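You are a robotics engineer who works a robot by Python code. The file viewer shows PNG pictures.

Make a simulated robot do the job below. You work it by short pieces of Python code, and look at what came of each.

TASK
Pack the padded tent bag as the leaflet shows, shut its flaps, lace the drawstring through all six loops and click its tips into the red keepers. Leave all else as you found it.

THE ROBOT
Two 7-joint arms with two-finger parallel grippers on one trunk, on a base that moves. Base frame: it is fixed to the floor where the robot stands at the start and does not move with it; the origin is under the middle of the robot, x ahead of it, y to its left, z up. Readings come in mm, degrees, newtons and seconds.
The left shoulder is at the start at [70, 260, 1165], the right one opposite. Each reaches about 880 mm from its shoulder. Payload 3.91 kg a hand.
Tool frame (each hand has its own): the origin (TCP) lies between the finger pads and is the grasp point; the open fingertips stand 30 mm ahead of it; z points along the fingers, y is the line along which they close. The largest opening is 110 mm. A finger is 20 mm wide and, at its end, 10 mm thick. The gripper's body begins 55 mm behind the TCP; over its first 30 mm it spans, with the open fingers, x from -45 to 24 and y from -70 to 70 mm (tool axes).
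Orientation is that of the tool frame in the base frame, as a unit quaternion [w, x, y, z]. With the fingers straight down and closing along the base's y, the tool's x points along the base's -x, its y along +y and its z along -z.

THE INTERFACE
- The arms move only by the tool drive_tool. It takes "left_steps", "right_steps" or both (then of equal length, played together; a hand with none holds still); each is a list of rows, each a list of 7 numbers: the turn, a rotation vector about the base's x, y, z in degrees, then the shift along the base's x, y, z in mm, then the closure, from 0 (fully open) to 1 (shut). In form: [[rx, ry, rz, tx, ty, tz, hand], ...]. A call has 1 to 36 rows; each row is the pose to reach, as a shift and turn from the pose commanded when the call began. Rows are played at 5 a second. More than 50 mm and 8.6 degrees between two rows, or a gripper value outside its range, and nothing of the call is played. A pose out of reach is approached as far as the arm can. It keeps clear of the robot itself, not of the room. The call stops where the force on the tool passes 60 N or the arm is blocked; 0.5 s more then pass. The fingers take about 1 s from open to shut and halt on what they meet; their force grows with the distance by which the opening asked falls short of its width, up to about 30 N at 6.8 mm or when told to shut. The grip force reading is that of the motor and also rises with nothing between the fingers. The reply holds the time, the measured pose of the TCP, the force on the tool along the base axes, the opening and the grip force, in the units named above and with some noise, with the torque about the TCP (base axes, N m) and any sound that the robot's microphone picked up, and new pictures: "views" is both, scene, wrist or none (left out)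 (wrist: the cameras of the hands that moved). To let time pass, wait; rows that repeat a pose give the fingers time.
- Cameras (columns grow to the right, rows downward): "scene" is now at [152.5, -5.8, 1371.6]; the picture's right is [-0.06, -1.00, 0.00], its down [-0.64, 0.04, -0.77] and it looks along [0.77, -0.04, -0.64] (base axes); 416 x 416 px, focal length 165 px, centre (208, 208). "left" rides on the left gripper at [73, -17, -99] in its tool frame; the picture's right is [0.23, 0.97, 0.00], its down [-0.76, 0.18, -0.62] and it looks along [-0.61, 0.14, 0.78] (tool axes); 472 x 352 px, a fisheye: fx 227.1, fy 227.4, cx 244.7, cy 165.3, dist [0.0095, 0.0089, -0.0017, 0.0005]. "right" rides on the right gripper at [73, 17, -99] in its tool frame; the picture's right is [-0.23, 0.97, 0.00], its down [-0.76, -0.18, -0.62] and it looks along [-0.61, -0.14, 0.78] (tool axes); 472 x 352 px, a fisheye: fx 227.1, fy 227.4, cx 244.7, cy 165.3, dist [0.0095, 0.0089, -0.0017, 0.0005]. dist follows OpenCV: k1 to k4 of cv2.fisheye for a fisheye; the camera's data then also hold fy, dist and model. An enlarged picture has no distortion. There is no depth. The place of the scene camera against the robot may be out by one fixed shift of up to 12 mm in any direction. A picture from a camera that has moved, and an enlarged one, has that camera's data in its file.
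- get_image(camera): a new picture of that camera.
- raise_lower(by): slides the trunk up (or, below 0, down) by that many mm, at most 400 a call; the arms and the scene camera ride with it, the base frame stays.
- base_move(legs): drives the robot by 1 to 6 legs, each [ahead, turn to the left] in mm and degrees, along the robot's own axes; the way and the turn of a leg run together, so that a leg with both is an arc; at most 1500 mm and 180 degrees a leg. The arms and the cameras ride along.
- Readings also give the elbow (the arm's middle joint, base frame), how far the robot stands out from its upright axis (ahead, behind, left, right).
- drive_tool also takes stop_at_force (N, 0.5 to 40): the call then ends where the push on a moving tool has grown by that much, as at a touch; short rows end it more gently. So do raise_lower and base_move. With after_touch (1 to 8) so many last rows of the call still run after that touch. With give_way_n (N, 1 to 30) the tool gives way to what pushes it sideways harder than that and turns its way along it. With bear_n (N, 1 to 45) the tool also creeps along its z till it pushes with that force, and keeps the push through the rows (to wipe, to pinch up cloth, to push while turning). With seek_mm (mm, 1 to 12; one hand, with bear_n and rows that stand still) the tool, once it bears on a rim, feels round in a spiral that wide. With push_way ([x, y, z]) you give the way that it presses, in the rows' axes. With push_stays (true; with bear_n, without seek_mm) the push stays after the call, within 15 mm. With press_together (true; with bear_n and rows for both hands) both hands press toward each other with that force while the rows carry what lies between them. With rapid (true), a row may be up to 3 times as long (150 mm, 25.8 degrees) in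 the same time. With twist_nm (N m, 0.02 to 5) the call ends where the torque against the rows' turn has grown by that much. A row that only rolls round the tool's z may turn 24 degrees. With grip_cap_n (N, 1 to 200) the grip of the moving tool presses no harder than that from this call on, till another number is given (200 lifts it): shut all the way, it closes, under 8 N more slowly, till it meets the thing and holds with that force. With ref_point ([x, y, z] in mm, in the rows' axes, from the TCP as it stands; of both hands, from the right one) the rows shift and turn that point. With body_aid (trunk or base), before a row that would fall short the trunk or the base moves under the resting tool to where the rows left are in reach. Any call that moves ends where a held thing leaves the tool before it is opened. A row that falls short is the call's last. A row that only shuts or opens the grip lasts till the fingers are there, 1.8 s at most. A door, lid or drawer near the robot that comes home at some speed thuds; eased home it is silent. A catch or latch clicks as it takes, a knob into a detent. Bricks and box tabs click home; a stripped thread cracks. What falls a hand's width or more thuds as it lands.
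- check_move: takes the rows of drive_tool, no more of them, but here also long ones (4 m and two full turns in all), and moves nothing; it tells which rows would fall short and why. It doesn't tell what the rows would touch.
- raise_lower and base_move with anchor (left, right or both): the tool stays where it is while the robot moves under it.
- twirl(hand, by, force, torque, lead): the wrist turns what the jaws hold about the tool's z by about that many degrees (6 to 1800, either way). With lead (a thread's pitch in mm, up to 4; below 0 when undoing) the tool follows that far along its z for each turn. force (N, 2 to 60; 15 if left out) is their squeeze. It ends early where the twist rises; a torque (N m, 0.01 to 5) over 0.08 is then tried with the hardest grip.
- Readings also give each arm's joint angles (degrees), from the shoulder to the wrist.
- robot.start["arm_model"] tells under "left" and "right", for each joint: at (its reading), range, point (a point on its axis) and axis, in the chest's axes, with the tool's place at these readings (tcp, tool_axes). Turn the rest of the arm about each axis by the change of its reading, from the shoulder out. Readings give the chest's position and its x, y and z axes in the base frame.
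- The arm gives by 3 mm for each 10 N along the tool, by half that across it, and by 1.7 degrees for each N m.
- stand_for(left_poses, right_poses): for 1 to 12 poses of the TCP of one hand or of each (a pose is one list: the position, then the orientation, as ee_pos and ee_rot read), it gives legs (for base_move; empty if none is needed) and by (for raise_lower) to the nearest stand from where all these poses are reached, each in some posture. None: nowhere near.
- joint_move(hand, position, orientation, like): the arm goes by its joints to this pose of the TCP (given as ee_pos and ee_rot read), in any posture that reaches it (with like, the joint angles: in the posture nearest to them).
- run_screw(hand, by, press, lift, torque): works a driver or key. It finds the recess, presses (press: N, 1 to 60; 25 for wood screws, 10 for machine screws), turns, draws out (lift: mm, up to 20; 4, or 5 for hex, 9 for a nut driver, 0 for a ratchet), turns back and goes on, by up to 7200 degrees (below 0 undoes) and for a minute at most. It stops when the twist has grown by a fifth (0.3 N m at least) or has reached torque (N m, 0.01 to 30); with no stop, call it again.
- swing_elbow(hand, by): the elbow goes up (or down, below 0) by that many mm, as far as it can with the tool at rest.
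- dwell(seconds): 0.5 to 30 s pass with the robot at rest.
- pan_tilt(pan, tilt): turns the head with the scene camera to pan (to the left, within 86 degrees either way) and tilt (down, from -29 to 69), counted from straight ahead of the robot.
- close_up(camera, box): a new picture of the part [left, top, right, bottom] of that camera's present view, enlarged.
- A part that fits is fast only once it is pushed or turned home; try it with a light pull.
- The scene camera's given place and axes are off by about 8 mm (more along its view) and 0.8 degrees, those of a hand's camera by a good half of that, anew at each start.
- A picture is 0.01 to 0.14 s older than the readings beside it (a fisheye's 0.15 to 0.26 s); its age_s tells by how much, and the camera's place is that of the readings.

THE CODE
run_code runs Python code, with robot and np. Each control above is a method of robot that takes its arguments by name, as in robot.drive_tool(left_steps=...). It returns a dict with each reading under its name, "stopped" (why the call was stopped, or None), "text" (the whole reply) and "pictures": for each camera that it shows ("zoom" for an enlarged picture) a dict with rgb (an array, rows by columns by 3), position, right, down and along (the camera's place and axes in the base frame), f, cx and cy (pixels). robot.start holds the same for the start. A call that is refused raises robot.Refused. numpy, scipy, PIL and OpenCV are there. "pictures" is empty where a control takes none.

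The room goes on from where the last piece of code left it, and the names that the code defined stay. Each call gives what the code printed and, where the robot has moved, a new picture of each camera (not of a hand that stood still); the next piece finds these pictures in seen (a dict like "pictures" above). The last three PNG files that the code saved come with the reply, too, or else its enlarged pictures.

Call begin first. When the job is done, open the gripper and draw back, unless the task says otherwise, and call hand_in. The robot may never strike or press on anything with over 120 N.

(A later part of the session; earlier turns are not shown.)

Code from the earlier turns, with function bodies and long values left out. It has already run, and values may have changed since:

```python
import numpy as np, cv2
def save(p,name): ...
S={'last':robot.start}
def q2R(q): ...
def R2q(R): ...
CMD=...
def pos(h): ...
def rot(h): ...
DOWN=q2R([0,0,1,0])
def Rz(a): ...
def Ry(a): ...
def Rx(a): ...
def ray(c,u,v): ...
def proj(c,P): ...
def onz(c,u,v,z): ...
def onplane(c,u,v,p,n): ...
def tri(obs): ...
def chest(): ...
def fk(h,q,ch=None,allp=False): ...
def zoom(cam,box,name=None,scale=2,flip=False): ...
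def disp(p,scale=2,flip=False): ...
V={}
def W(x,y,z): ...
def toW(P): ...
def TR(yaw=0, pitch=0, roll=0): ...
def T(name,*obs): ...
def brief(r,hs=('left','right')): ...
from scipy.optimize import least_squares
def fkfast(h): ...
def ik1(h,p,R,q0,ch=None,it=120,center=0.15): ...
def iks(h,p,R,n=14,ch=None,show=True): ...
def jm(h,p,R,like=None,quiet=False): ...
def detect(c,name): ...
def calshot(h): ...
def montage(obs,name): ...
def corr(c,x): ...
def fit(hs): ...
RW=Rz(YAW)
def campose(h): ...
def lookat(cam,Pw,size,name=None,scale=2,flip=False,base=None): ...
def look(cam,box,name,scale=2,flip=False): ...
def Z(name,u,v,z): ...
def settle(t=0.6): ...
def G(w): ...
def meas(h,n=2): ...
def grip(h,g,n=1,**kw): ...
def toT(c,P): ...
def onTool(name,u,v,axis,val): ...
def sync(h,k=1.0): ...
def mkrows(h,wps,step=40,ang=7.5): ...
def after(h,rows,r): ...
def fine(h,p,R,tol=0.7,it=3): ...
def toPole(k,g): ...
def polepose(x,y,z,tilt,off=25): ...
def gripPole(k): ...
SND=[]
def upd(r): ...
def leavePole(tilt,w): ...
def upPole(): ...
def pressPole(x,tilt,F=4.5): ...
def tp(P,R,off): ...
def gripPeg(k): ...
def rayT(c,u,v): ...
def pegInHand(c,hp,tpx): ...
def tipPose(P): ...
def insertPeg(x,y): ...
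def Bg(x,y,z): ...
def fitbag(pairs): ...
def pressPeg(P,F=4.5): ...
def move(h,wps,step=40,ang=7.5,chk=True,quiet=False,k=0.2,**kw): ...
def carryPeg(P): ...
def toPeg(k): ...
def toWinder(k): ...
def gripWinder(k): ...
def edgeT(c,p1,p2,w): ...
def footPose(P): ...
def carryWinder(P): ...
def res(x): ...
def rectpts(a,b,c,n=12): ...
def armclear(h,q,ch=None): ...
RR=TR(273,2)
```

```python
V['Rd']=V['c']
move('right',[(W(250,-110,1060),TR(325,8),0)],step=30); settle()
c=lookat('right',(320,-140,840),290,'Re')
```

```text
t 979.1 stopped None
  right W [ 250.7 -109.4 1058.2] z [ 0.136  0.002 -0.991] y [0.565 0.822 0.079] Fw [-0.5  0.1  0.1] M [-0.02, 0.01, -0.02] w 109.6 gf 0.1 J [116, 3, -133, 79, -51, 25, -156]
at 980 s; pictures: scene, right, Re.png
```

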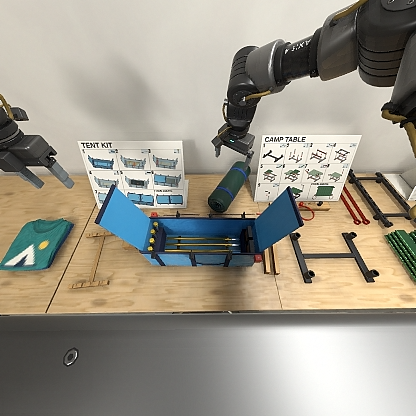

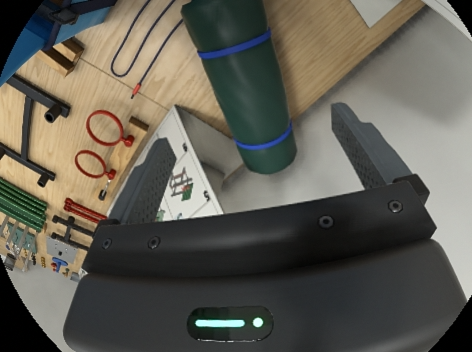

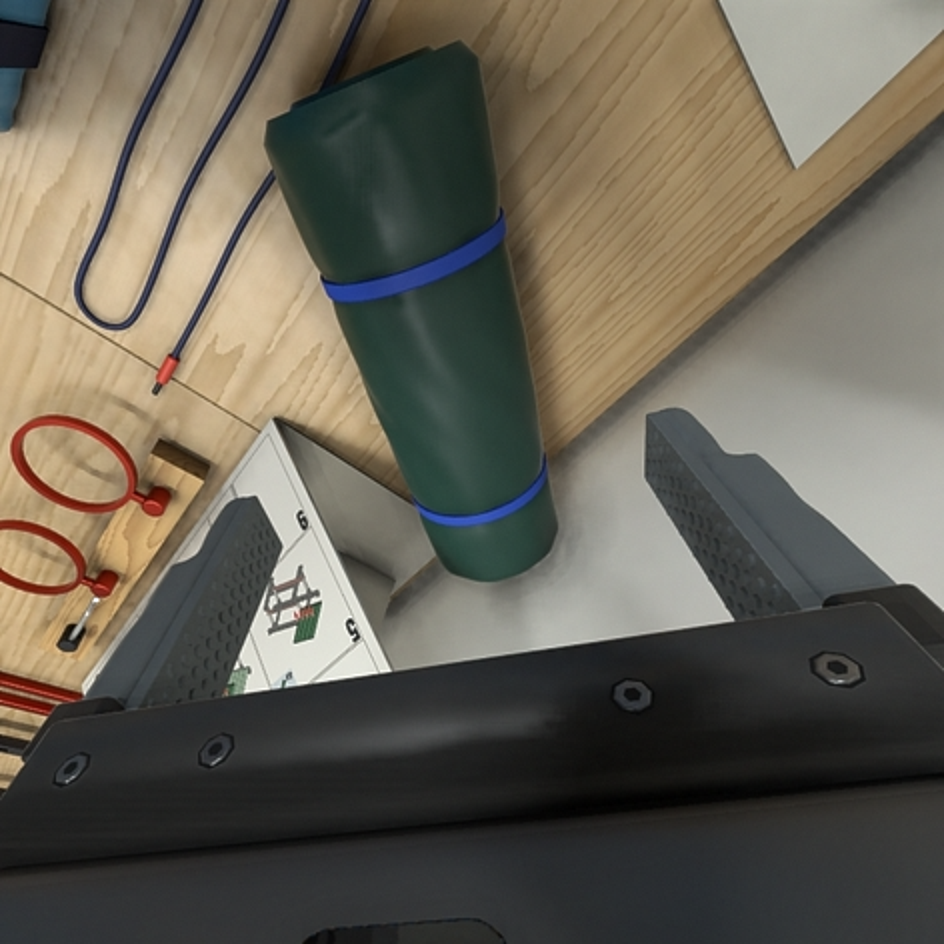

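```python
sil=[('Rd',364,361),('Rd',313,505),('Rd',543,443),('Rd',486,566),('Rd',455,403),('Rd',400,535),('Re',322,277),('Re',503,212),('Re',414,503),('Re',547,457),('Re',367,395),('Re',530,340)]
def fitroll(sil,x0):
    def res(x):
        a=Rz(x[2]).apply([0,1,0.]); P=W(x[0],x[1],790.5+x[3]); A=RW.apply(a); out=[]
        for n,u,v in sil:
            o,d=ray(V[n],u,v); nn=np.cross(d,A); out.append(abs((P-o)@nn)/np.linalg.norm(nn)-x[3])
        out.append((np.array(x[:2])-x0[:2])@a[:2]*0.1)
        return out
    s=least_squares(res,x0); print(np.round(s.x,1),np.round(s.fun,1)); return s.x
s1=Z('Re',410,279,890);s2=Z('Re',475,519,890); print(s1,s2,Z('Rd',350,430,890),Z('Rd',550,490,890))
mid=(s1+s2)/2
RX=fitroll(sil,np.array([mid[0],mid[1],62,50]))
for dx,dz in [(0,-60),(40,0),(60,0),(80,0),(60,-40)]:
  for yaw in (90,270):
   for pit in (0,15):
    cp,cR=chest(); ch=(cp+RW.apply([dx,0,dz]),cR)
    R=TR(yaw+RX[2],pit)
    q,e,m,el=ik1('right',W(RX[0],RX[1],864),R,[90,0,-120,60,-50,10,-170 if yaw==270 else 0],ch); print(dx,dz,yaw,pit,np.round(q),round(e),np.round(toW(el)),armclear('right',q,ch))
```

```text
[240.8 -96.8 890. ] [ 365.7 -179.7  890. ] [251. -78. 890.] [ 378.5 -141.7  890. ]
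[ 306.6 -132.8   58.3   50.7] [-0.7  0.4 -0.9  0.3 -1.  -0.2 -1.4 -0.7 -0.3  0.7  0.9  2.2 -0. ]
0 -60 90 0 [  89.   -9. -137.   30.  -61.   39.   -9.] 0 [  65. -193. 1181.] {'flapL': 328, 'flapR': 7, 'leafL': 126, 'leafR': 65, 'bag': 169}
0 -60 90 15 [  86.    7. -102.   56.  -67.   -8.   -9.] 0 [  72. -290. 1173.] {'flapL': 336, 'flapR': -10, 'leafL': 159, 'leafR': 80, 'bag': 152}
0 -60 270 0 [  94.   -7. -147.   42.  -45.   43. -172.] 14 [  68. -205. 1209.] {'flapL': 329, 'flapR': 21, 'leafL': 136, 'leafR': 68, 'bag': 179}
0 -60 270 15 [  97.    2. -135.   64.  -46.   11. -169.] 0 [  73. -262. 1235.] {'flapL': 332, 'flapR': 34, 'leafL': 159, 'leafR': 80, 'bag': 152}
40 0 90 0 [  82.   -0. -111.   39.  -70.   10.  -15.] 0 [ 107. -239. 1202.] {'flapL': 361, 'flapR': 17, 'leafL': 149, 'leafR': 65, 'bag': 187}
40 0 90 15 [ 78.  11. -99.  64. -66. -17.  -6.] 0 [ 103. -313. 1187.] {'flapL': 336, 'flapR': 20, 'leafL': 159, 'leafR': 77, 'bag': 152}
40 0 270 0 [  91.   -3. -142.   53.  -44.   29. -170.] 0 [ 112. -231. 1251.] {'flapL': 347, 'flapR': 63, 'leafL': 145, 'leafR': 65, 'bag': 187}
40 0 270 15 [  91.    5. -131.   70.  -46.    0. -168.] 0 [ 114. -280. 1257.] {'flapL': 337, 'flapR': 63, 'leafL': 159, 'leafR': 80, 'bag': 152}
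60 0 90 0 [  83.    4. -110.   51.  -70.    6.   -8.] 0 [ 129. -268. 1208.] {'flapL': 361, 'flapR': 26, 'leafL': 153, 'leafR': 65, 'bag': 187}
60 0 90 15 [  79.   13. -101.   71.  -66.  -18.   -1.] 0 [ 123. -325. 1191.] {'flapL': 336, 'flapR': 32, 'leafL': 159, 'leafR': 75, 'bag': 152}
60 0 270 0 [  92.   -0. -138.   61.  -47.   23. -169.] 0 [ 133. -249. 1259.] {'flapL': 354, 'flapR': 68, 'leafL': 148, 'leafR': 65, 'bag': 187}
60 0 270 15 [  91.    7. -129.   76.  -48.   -4. -166.] 0 [ 133. -293. 1257.] {'flapL': 337, 'flapR': 71, 'leafL': 159, 'leafR': 80, 'bag': 152}
80 0 90 0 [  83.    7. -110.   61.  -69.    4.   -2.] 0 [ 150. -288. 1213.] {'flapL': 361, 'flapR': 37, 'leafL': 156, 'leafR': 65, 'bag': 187}
80 0 90 15 [  80.   14. -103.   78.  -66.  -20.    4.] 0 [ 142. -334. 1196.] {'flapL': 336, 'flapR': 40, 'leafL': 159, 'leafR': 72, 'bag': 152}
80 0 270 0 [  93.    3. -134.   67.  -49.   18. -168.] 0 [ 154. -265. 1263.] {'flapL': 360, 'flapR': 73, 'leafL': 151, 'leafR': 65, 'bag': 187}
80 0 270 15 [  91.    9. -126.   81.  -50.   -8. -164.] 0 [ 153. -305. 1256.] {'flapL': 337, 'flapR': 73, 'leafL': 159, 'leafR': 80, 'bag': 152}
60 -40 90 0 [  88.    5. -113.   58.  -70.   10.   -3.] 0 [ 133. -277. 1205.] {'flapL': 361, 'flapR': 19, 'leafL': 151, 'leafR': 65, 'bag': 187}
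60 -40 90 15 [  86.   13. -105.   76.  -66.  -14.    5.] 0 [ 128. -327. 1192.] {'flapL': 336, 'flapR': 28, 'leafL': 159, 'leafR': 80, 'bag': 152}
60 -40 270 0 [  97.    1. -136.   65.  -49.   24. -168.] 0 [ 133. -257. 1251.] {'flapL': 353, 'flapR': 47, 'leafL': 148, 'leafR': 65, 'bag': 187}
60 -40 270 15 [  96.    8. -127.   80.  -51.   -3. -165.] 0 [ 133. -301. 1246.] {'flapL': 337, 'flapR': 49, 'leafL': 159, 'leafR': 80, 'bag': 152}
at 980 s; pictures: none, as the robot has not moved
```

```python
move('left',[(W(-120,420,1100),TR(215,-5),None)],quiet=True); settle()
c=look('left',[120,0,440,260],'a'); print(S['last']['stands out'])
cp=toW(S['last']['chest position']); im=c['rgb'].copy()
for dx in (-100,-50,0,50,100,150):
    pts=np.array([proj(c,W(cp[0]+dx,cp[1]+60,z)) for z in range(350,1000,50)]).astype(np.int32); cv2.polylines(im,[pts],False,(255,0,0),1); cv2.putText(im,str(dx),tuple(pts[5]),0,0.5,(255,255,0),1)
save(im,'a.png')
```

```text
CHECK: left hand would fall short: row 4, 5 (row 4: joint 3, 4 at its end (1 is at the shoulder); short by 6.0 mm and 1.0 degrees; the last pose is in reach with the trunk moved by -100.0 mm; with body_aid the robot looks for a place from which the rows are in reach)
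Traceback (most recent call last):
  File "code97", line 2, in <module>
    move('left',[(W(-120,420,1100),TR(215,-5),None)],quiet=True); settle()
    ~~~~^^^^^^^^^^^^^^^^^^^^^^^^^^^^^^^^^^^^^^^^^^^^^^^^^^^^^^^^
  File "code62", line 12, in move
    print('CHECK:',t); raise Exception('not in reach')
                       ^^^^^^^^^^^^^^^^^^^^^^^^^^^^^^^
Exception: not in reach
at 980 s; pictures: scene
```

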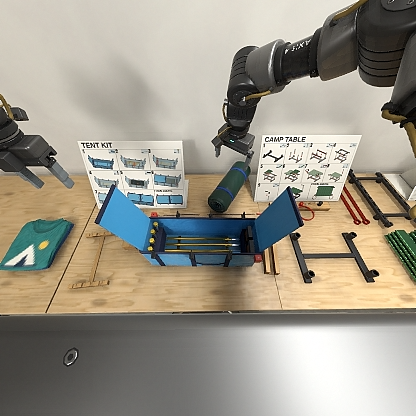

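```python
move('left',[(W(-40,460,1080),TR(225,-15),None)],quiet=True); settle()
c=look('left',[120,0,440,260],'a'); print(S['last']['stands out'])
cp=toW(S['last']['chest position']); im=c['rgb'].copy()
for dx in (-100,-50,0,50,100,150):
    pts=np.array([proj(c,W(cp[0]+dx,cp[1]+60,z)) for z in range(350,1000,50)]).astype(np.int32); cv2.polylines(im,[pts],False,(255,0,0),1); cv2.putText(im,str(dx),tuple(int(v) for v in pts[5]),0,0.5,(255,255,0),1)
save(im,'a.png')
```

```text
[675.0, 284.0, 672.0, 333.0]
at 983 s; pictures: scene, left, a.png
```

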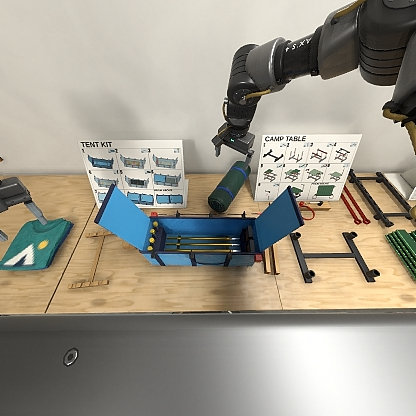

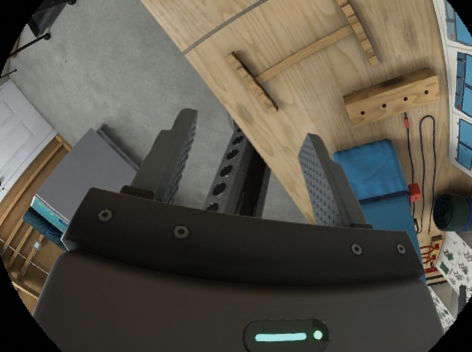

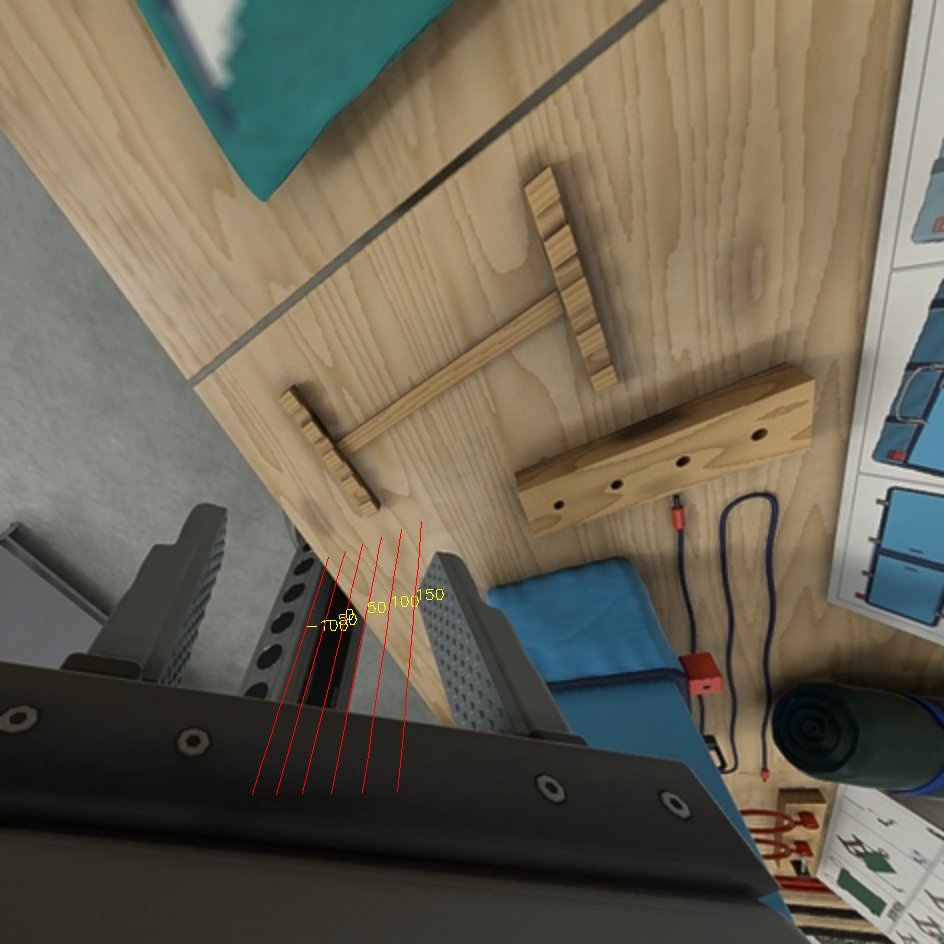

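```python
move('left',[(W(-20,450,1150),TR(180),None)],quiet=True)
move('right',[(W(200,-110,1100),TR(260,0),0),(W(200,-120,1100),TR(148.3,0),0)],quiet=True)
r=upd(robot.base_move(legs=[[85,0]])); sync('left'); sync('right'); print(toW(r['chest position']))
RR=TR(148.3,0)
move('right',[(W(306,-132.5,1000),RR,0)],step=20); settle()
print(np.round(toW(S['last']['right_elbow'])),armclear('right',S['last']['right_joint angles']))
c=lookat('right',(306,-132,850),300,'a'); c=lookat('scene',(280,-120,900),130,'b')
```

```text
[-291.64810753  -10.28570281 1264.6       ]
t 994.2 stopped None
  right W [ 308.3 -133.6  999.5] z [-0.001 -0.002 -1.   ] y [-0.525 -0.851  0.002] Fw [-0.1  0.9 -0.1] M [-0.02, -0.01, 0.03] w 109.6 gf 0.0 J [104, 8, -121, 77, -65, 20, 11]
[ 151. -298. 1345.] {'flapL': 396, 'flapR': 105, 'leafL': 176, 'leafR': 88, 'bag': 257}
at 995 s; pictures: scene, right, left, a.png, b.png
```

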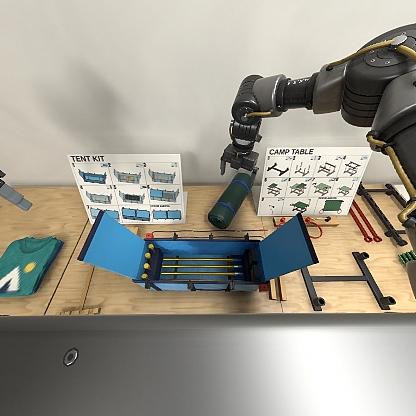

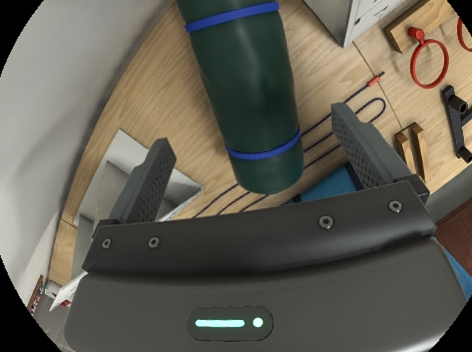

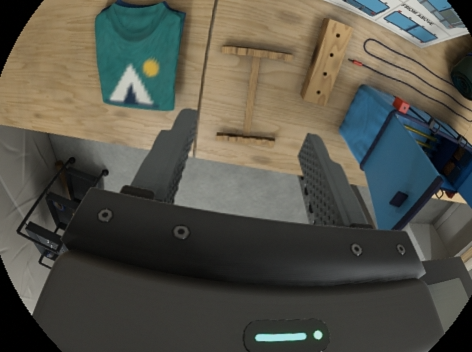

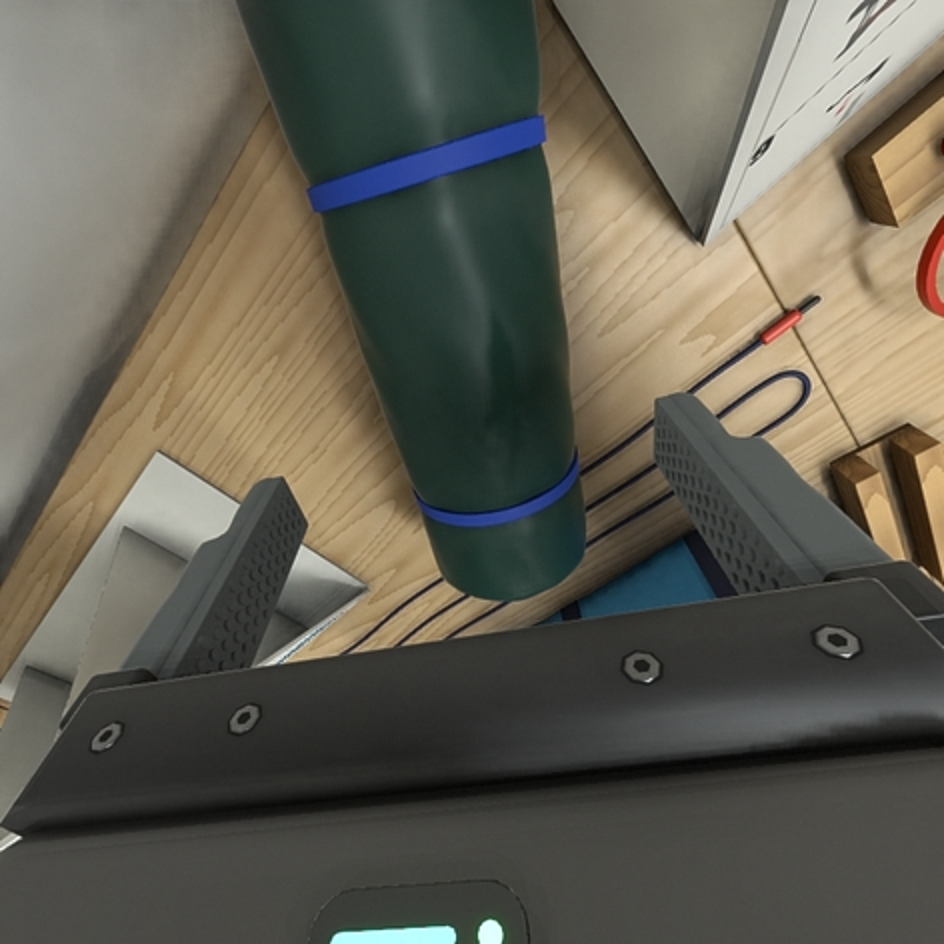

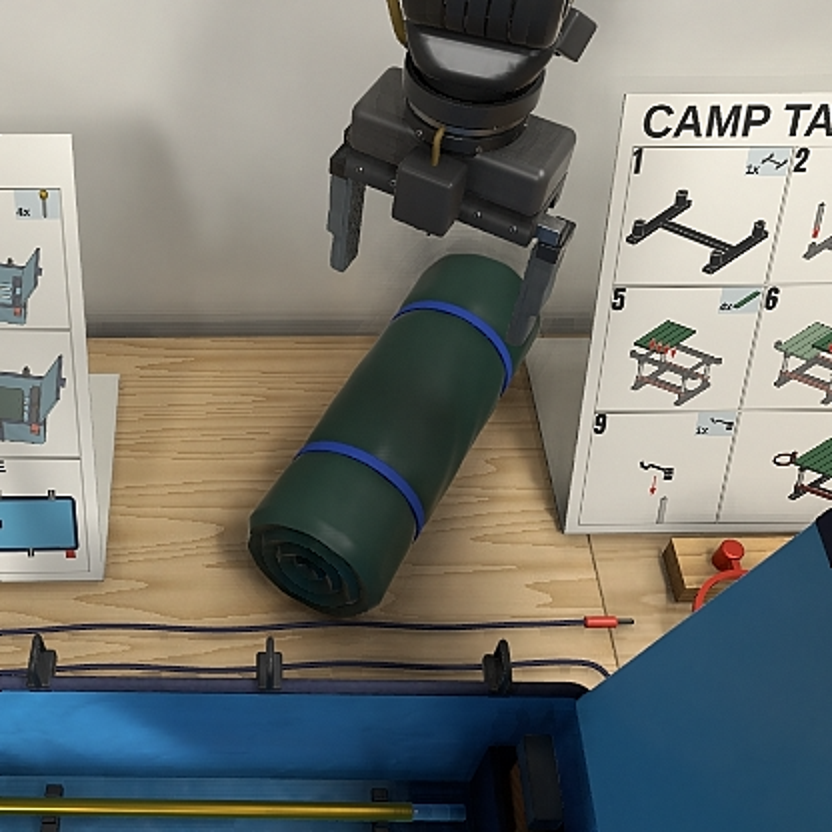

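```python
sil2=[('a',310,198),('a',545,128),('a',415,497),('a',578,455),('a',355,320),('a',566,310),('a',385,410),('a',572,400)]
print(Z('a',425,163,890),Z('a',495,518,890))
RX=fitroll(sil2,np.array([306,-132.5,58.3,50]))
RR=TR(90+RX[2],0)
r=move('right',[(W(RX[0],RX[1],940),RR,0)],step=4,stop_at_force=3); settle()
c=lookat('right',(306,-132,850),330,'a'); print(np.round(toW(S['last']['right_elbow'])),armclear('right',S['last']['right_joint angles']))
```

```text
[ 368.4 -173.4  890. ] [241.1 -89.1 890. ]
[ 306.3 -132.    58.2   50.5] [ 0.3 -0.5  0.3 -0.  -0.7  0.9  0.  -0.4 -0. ]
t 998.2 stopped None
  right W [ 307.6 -133.5  939.1] z [-0.001 -0.002 -1.   ] y [-0.525 -0.851  0.002] Fw [0.  0.1 0.1] M [0.0, 0.01, 0.01] w 109.6 gf 0.1 J [98, 8, -123, 74, -62, 16, 10]
[ 157. -292. 1304.] {'flapL': 380, 'flapR': 90, 'leafL': 164, 'leafR': 75, 'bag': 220}
at 999 s; pictures: scene, right, a.png
```

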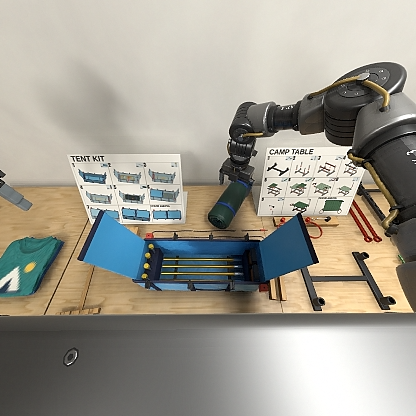

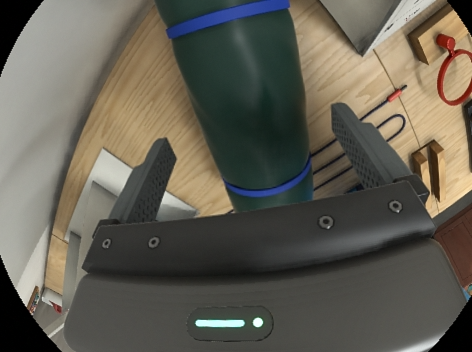

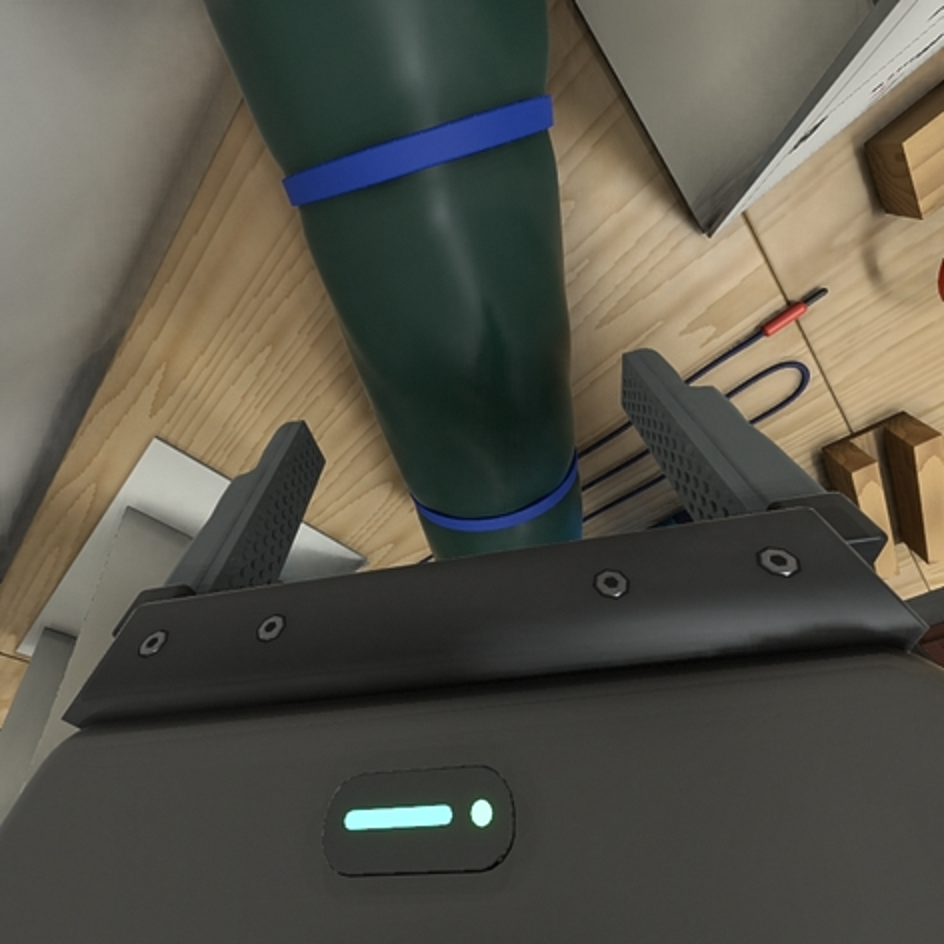

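```python
P=(304.7,-131.2)
fine('right',(P[0],P[1],925),RR)
r=move('right',[(W(P[0],P[1],862),RR,0)],step=3,stop_at_force=3); settle()
print(np.round(toW(S['last']['right_elbow'])),armclear('right',S['last']['right_joint angles']))
if not r['stopped']:
    grip('right',1,3); settle(); brief(S['last'],('right',))
c=lookat('scene',(280,-120,900),130,'b')
```

```text
t 1009.3 stopped None
  right W [ 305.  -129.4  861.1] z [-0.001 -0.002 -1.   ] y [-0.526 -0.85   0.002] Fw [ 0.4  0.4 -0.1] M [0.01, 0.0, 0.0] w 109.6 gf 0.1 J [90, 5, -126, 68, -56, 13, 9]
[ 162. -274. 1248.] {'flapL': 357, 'flapR': 61, 'leafL': 148, 'leafR': 69, 'bag': 184}
t 1010.9 stopped None
  right W [ 304.7 -129.2  861. ] z [ 0.002 -0.001 -1.   ] y [-0.526 -0.85  -0.   ] Fw [-1.   1.9  1. ] M [0.06, -0.04, 0.01] w 102.6 gf 29.9 J [90, 5, -126, 68, -56, 13, 9]
t 1011.5 stopped None
  right W [ 304.7 -129.3  861. ] z [ 0.002 -0.001 -1.   ] y [-0.526 -0.85  -0.   ] Fw [-0.1  1.7  0. ] M [0.09, 0.0, 0.0] w 102.6 gf 30.0 J [90, 5, -126, 68, -56, 13, 9]
at 1012 s; pictures: scene, right, b.png
```

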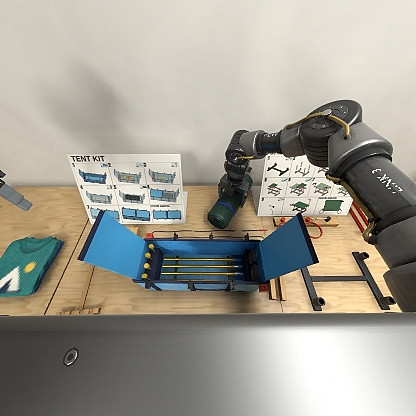

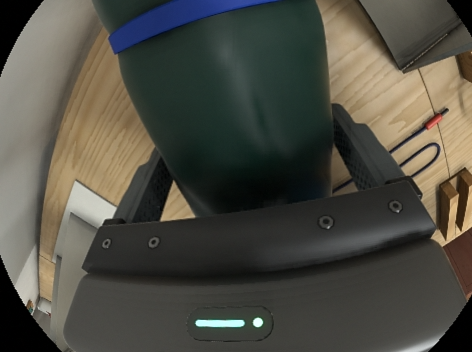

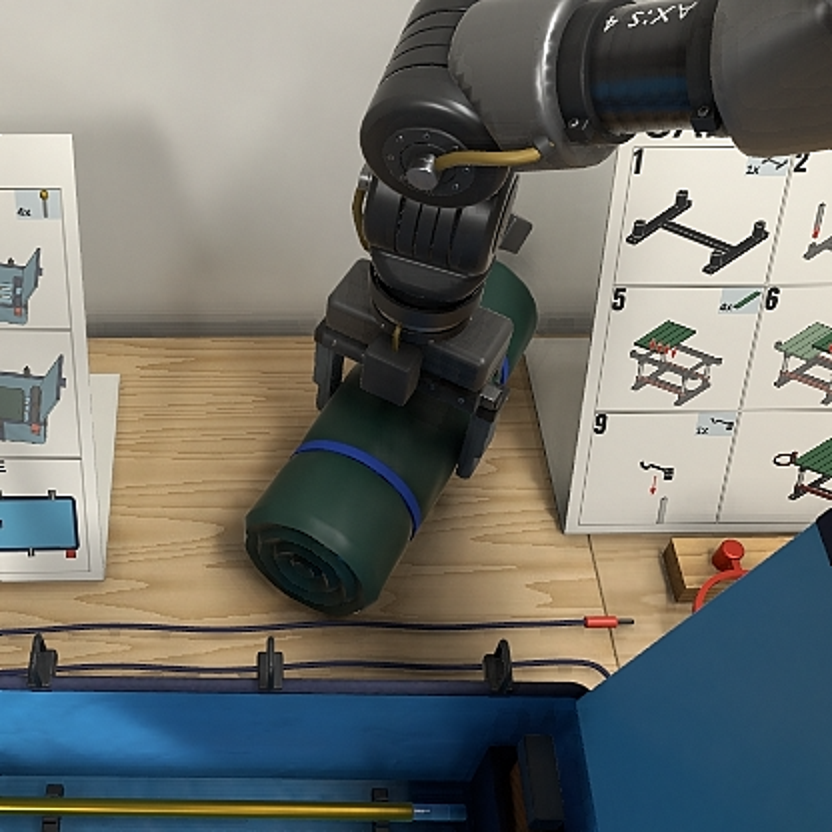

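```python
sync('right')
r=move('right',[(W(303,-127,890),RR,1)],step=4,stop_at_force=15); settle(1); brief(S['last'],('right',))
c=lookat('scene',(280,-120,900),130,'b')
```

```text
t 1013.7 stopped None
  right W [ 303.9 -127.6  889.1] z [-0.001 -0.002 -1.   ] y [-0.526 -0.85   0.002] Fw [ 0.7  0.6 -7.9] M [0.03, 0.03, 0.0] w 102.6 gf 30.0 J [93, 6, -125, 71, -58, 13, 10]
t 1014.7 stopped None
  right W [ 304.  -127.8  888.9] z [-0.001 -0.002 -1.   ] y [-0.526 -0.85   0.002] Fw [ 0.1  1.  -7.4] M [0.03, 0.05, 0.0] w 102.6 gf 29.5 J [93, 6, -125, 71, -58, 13, 10]
at 1015 s; pictures: scene, right, b.png
```

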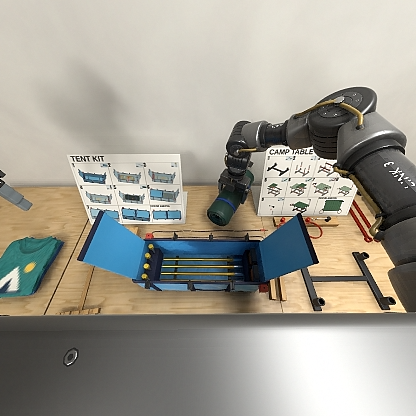

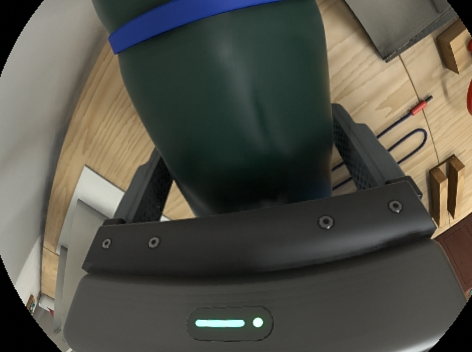

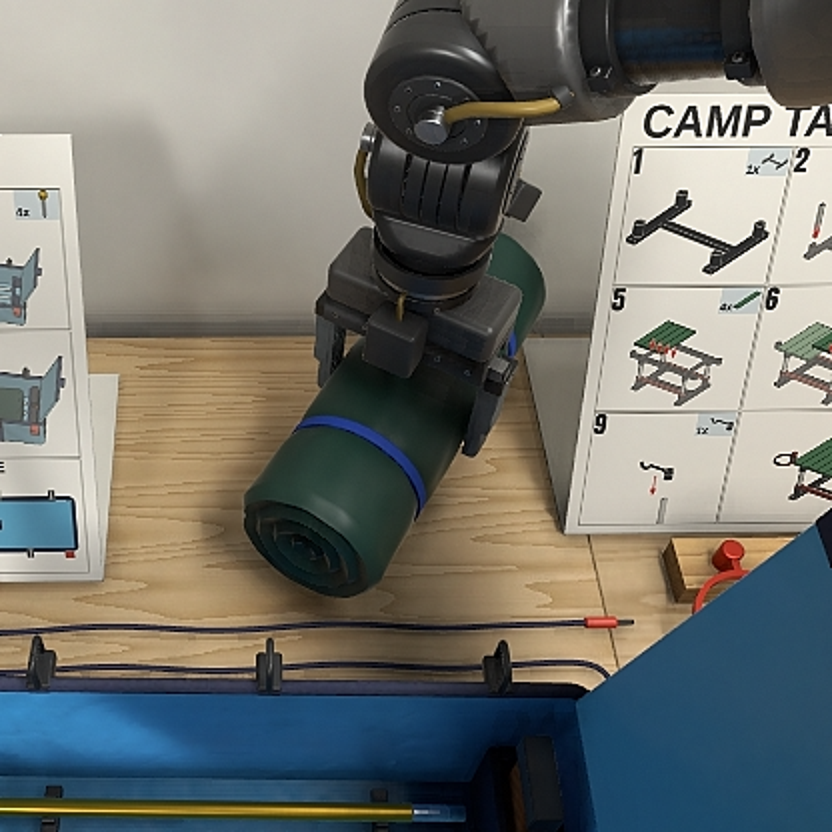

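```python
r=move('right',[(W(290,-100,930),RR,1),(W(285,-90,1065),RR,1)],step=15)
r=upd(robot.base_move(legs=[[-140,0]])); sync('left'); sync('right'); print(toW(r['chest position'])); brief(r,('right',))
RB=RW*Rz(-0.6)*Rz(90)*DOWN
r=move('right',[(W(100,-40,1065),RB,1),(W(3.5,2,1065),RB,1)],step=15,ang=5); settle()
c=lookat('scene',(0,0,950),150,'b'); c=look('right',[40,0,440,300],'a')
```

```text
t 1017.9 stopped None
  right W [ 285.5  -90.8 1065.6] z [-0.001 -0.002 -1.   ] y [-0.526 -0.85   0.002] Fw [ 0.1 -0.1 -7. ] M [0.02, 0.04, 0.01] w 102.6 gf 29.5 J [111, 6, -116, 81, -70, 24, 17]
[-432.85734939  -10.28918137 1266.2       ]
t 1019.7 stopped None
  right W [ 142.4  -89.7 1066.3] z [-0.002  0.001 -1.   ] y [-0.523 -0.852  0.   ] Fw [-0.3 -0.3 -6.9] M [0.01, 0.02, 0.02] w 102.6 gf 30.1 J [111, 6, -116, 81, -70, 24, 17]
t 1024.3 stopped None
  right W [   5.9    0.3 1064.7] z [-0.003  0.    -1.   ] y [-1.     0.001  0.003] Fw [ 0.1  0.1 -7.9] M [0.02, 0.02, -0.01] w 102.6 gf 29.4 J [111, -1, -104, 104, -71, 17, 107]
at 1025 s; pictures: scene, right, left, b.png, a.png
```

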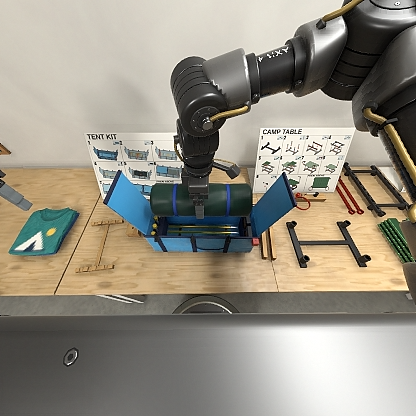

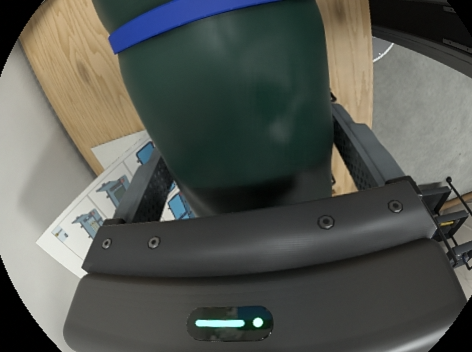

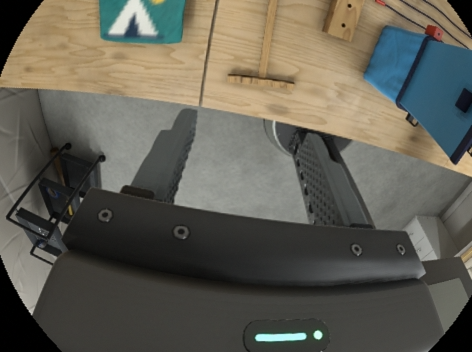

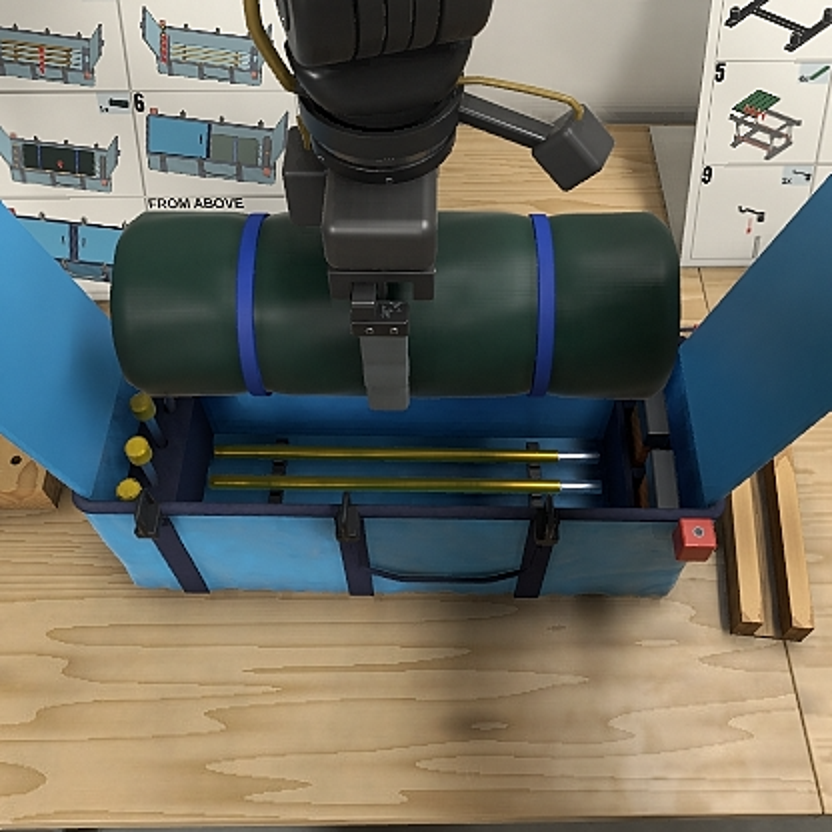

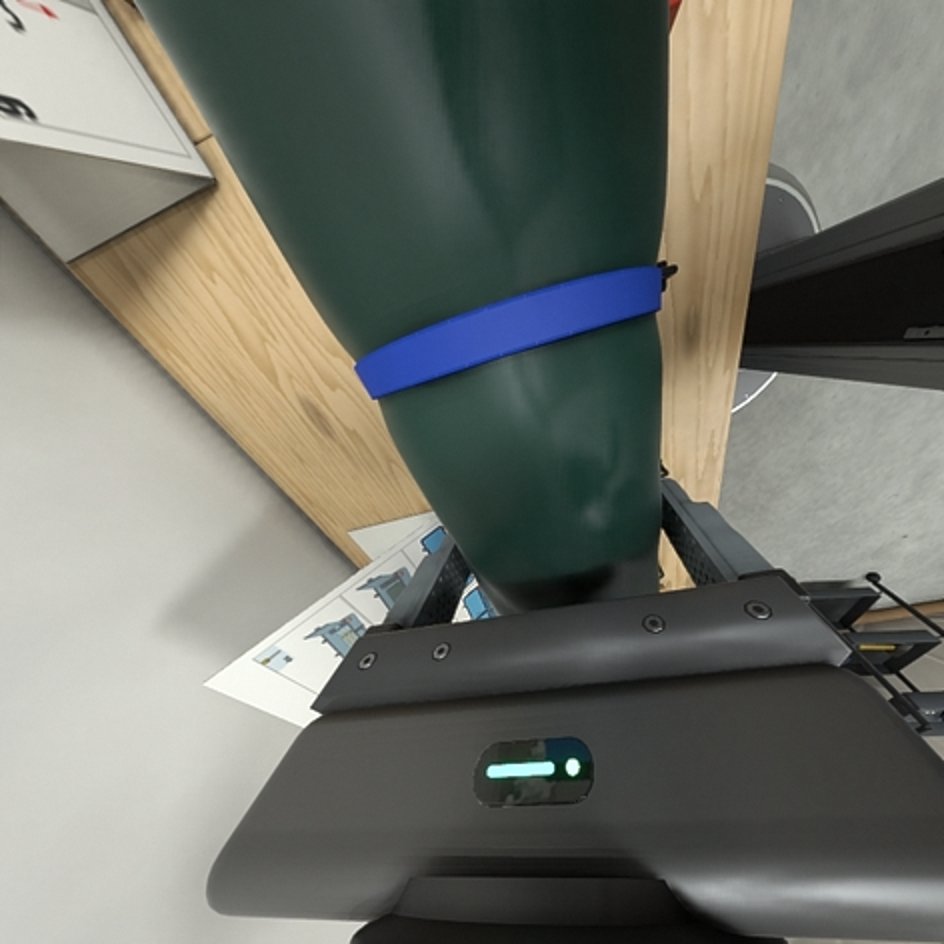

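```python
move('right',[(W(4,6,1010),RB,1)],step=10,quiet=True); fine('right',(4,6,1000),RB)
r=move('right',[(W(4,6,950),RB,1)],step=2.5,stop_at_force=4); settle(); brief(S['last'],('right',))
c=lookat('scene',(0,0,930),130,'b')
move('left',[(W(-20,450,1200),TR(180),None)],quiet=True)
```

```text
t 1036.8 stopped stopped in row 16 (right hand): the force on the tool changed by as much as was asked; the commanded pose now lies on the row's line, as far along as the tool got
  right W [  4.7   6.7 964.9] z [-0.005 -0.007 -1.   ] y [-1.     0.004  0.005] Fw [ 0.5  0.2 -7.2] M [0.04, -0.02, -0.02] w 102.6 gf 29.6 J [101, -5, -112, 101, -66, 7, 105]
t 1037.5 stopped None
  right W [  4.6   6.6 964.9] z [-0.005 -0.007 -1.   ] y [-1.     0.004  0.005] Fw [-0.3  0.2 -7.6] M [0.05, 0.03, -0.01] w 102.6 gf 29.8 J [101, -5, -112, 101, -66, 7, 105]
at 1039 s; pictures: scene, right, left, b.png
```

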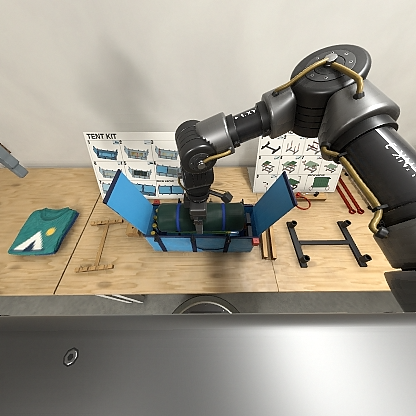

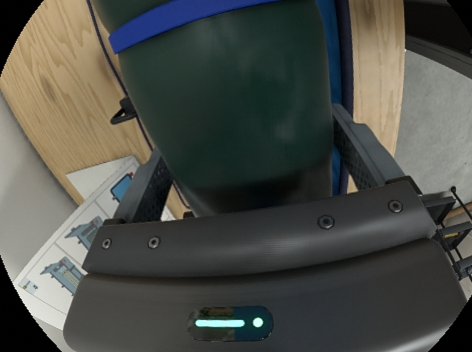

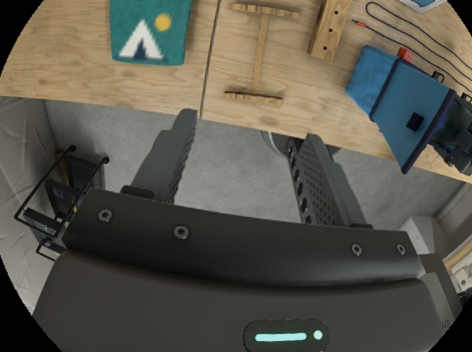

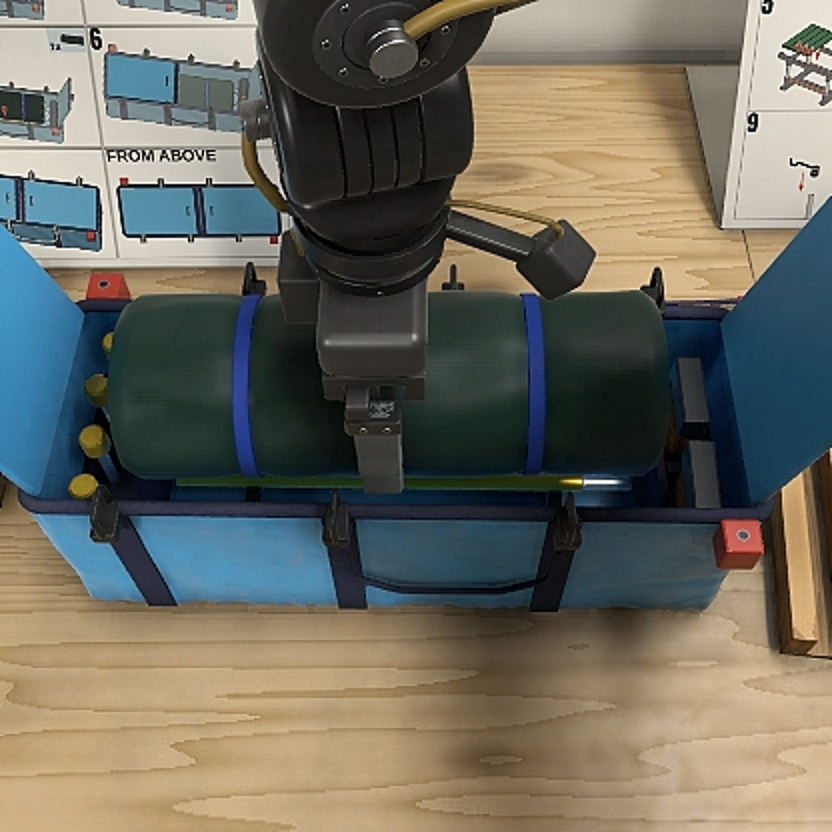

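```python
fine('right',(1.6,6,969),RB,tol=0.5)
r=move('right',[(W(1.6,6,920),RB,1)],step=1.6,stop_at_force=4); settle(); brief(S['last'],('right',))
c=lookat('scene',(-30,0,930),70,'b')
```

```text
t 1046.4 stopped stopped in row 6 (right hand): the force on the tool changed by as much as was asked; the commanded pose now lies on the row's line, as far along as the tool got
  right W [  1.6   7.3 964.7] z [ 0.006  0.002 -1.   ] y [-1.     0.013 -0.006] Fw [ 0.7 -0.5 -6.9] M [0.07, -0.01, 0.02] w 102.6 gf 29.6 J [100, -4, -111, 102, -66, 6, 106]
t 1047.0 stopped None
  right W [  1.6   7.3 964.7] z [ 0.006  0.002 -1.   ] y [-1.     0.013 -0.006] Fw [ 0.  -0.6 -7.4] M [0.04, -0.04, -0.02] w 102.6 gf 29.9 J [100, -4, -111, 102, -66, 6, 106]
at 1047 s; pictures: scene, b.png
```

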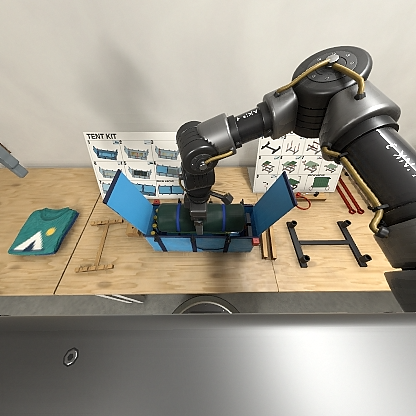

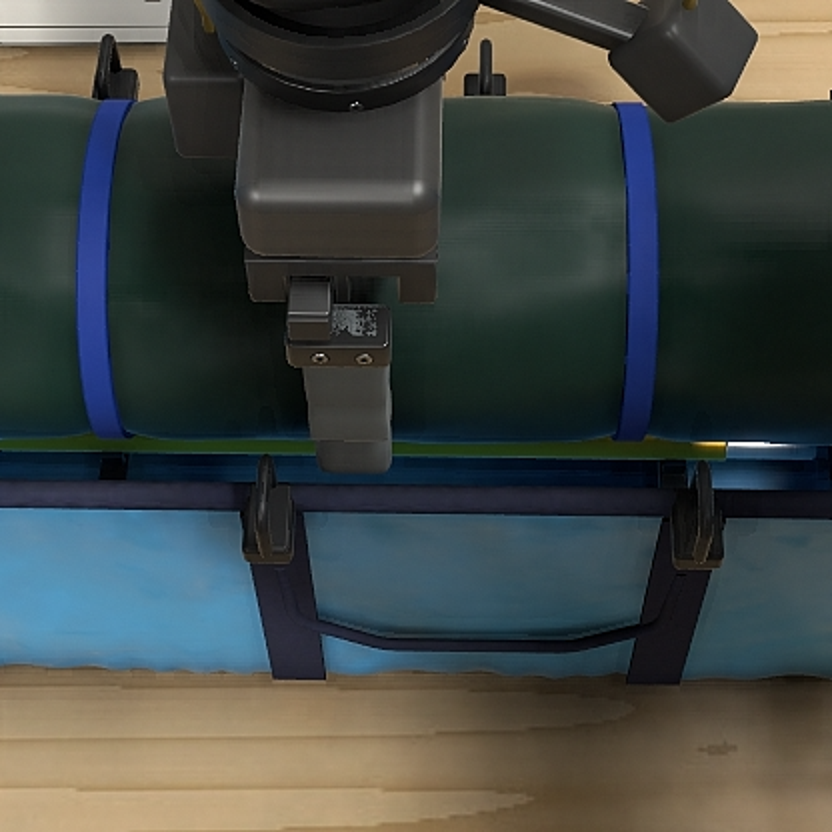

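```python
def wrench(h,t=0.8):
    r=settle(t); return np.round(RW.inv().apply(r[h+'_ft_force']),1),np.round(RW.inv().apply(r[h+'_moment']),2)
print(wrench('right'))
for i in range(3):
    move('right',[(CMD['right']['p']+[0,0,-1.2],None,1)],quiet=True,k=0); f,m=wrench('right'); print(toW(pos('right')),f,m)
    if f[2]>-3: break
move('right',[(CMD['right']['p']+[0,0,6],None,1)],quiet=True,k=0)
```

```text
(array([-0.3, -0.2, -6. ]), array([ 0.  , -0.05,  0.  ]))
[  1.46669124   7.39040384 964.4       ] [-1.2 -1.5 -4. ] [-0.04 -0.18 -0.05]
[  1.73626109   5.73591537 965.        ] [-2.  -0.5 -1.6] [-0.05 -0.36 -0.07]
at 1051 s; pictures: scene
```

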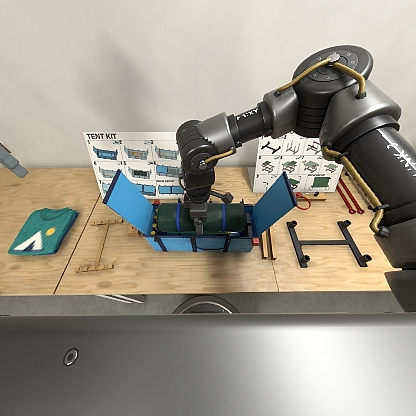

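```python
fine('right',(-1.5,6,969),RB,tol=0.5)
r=move('right',[(W(-1.5,6,920),RB,1)],step=1.6,stop_at_force=4); print(wrench('right')); brief(S['last'],('right',))
c=lookat('scene',(-30,0,930),70,'b')
```

```text
t 1057.9 stopped stopped in row 4 (right hand): the force on the tool changed by as much as was asked; the commanded pose now lies on the row's line, as far along as the tool got
  right W [ -3.    5.7 965.1] z [-0.    -0.003 -1.   ] y [-1.     0.013  0.   ] Fw [-0.   0.5 -8.8] M [0.04, -0.03, -0.02] w 102.6 gf 30.3 J [100, -4, -111, 102, -67, 6, 107]
(array([ 0.9,  0.1, -6.5]), array([0.04, 0.05, 0.04]))
t 1058.8 stopped None
  right W [ -2.6   5.7 964.9] z [-0.005 -0.004 -1.   ] y [-1.     0.013  0.005] Fw [ 0.9  0.1 -6.5] M [0.03, 0.05, 0.04] w 102.6 gf 29.6 J [100, -4, -111, 102, -67, 6, 107]
at 1059 s; pictures: scene, right, b.png
```

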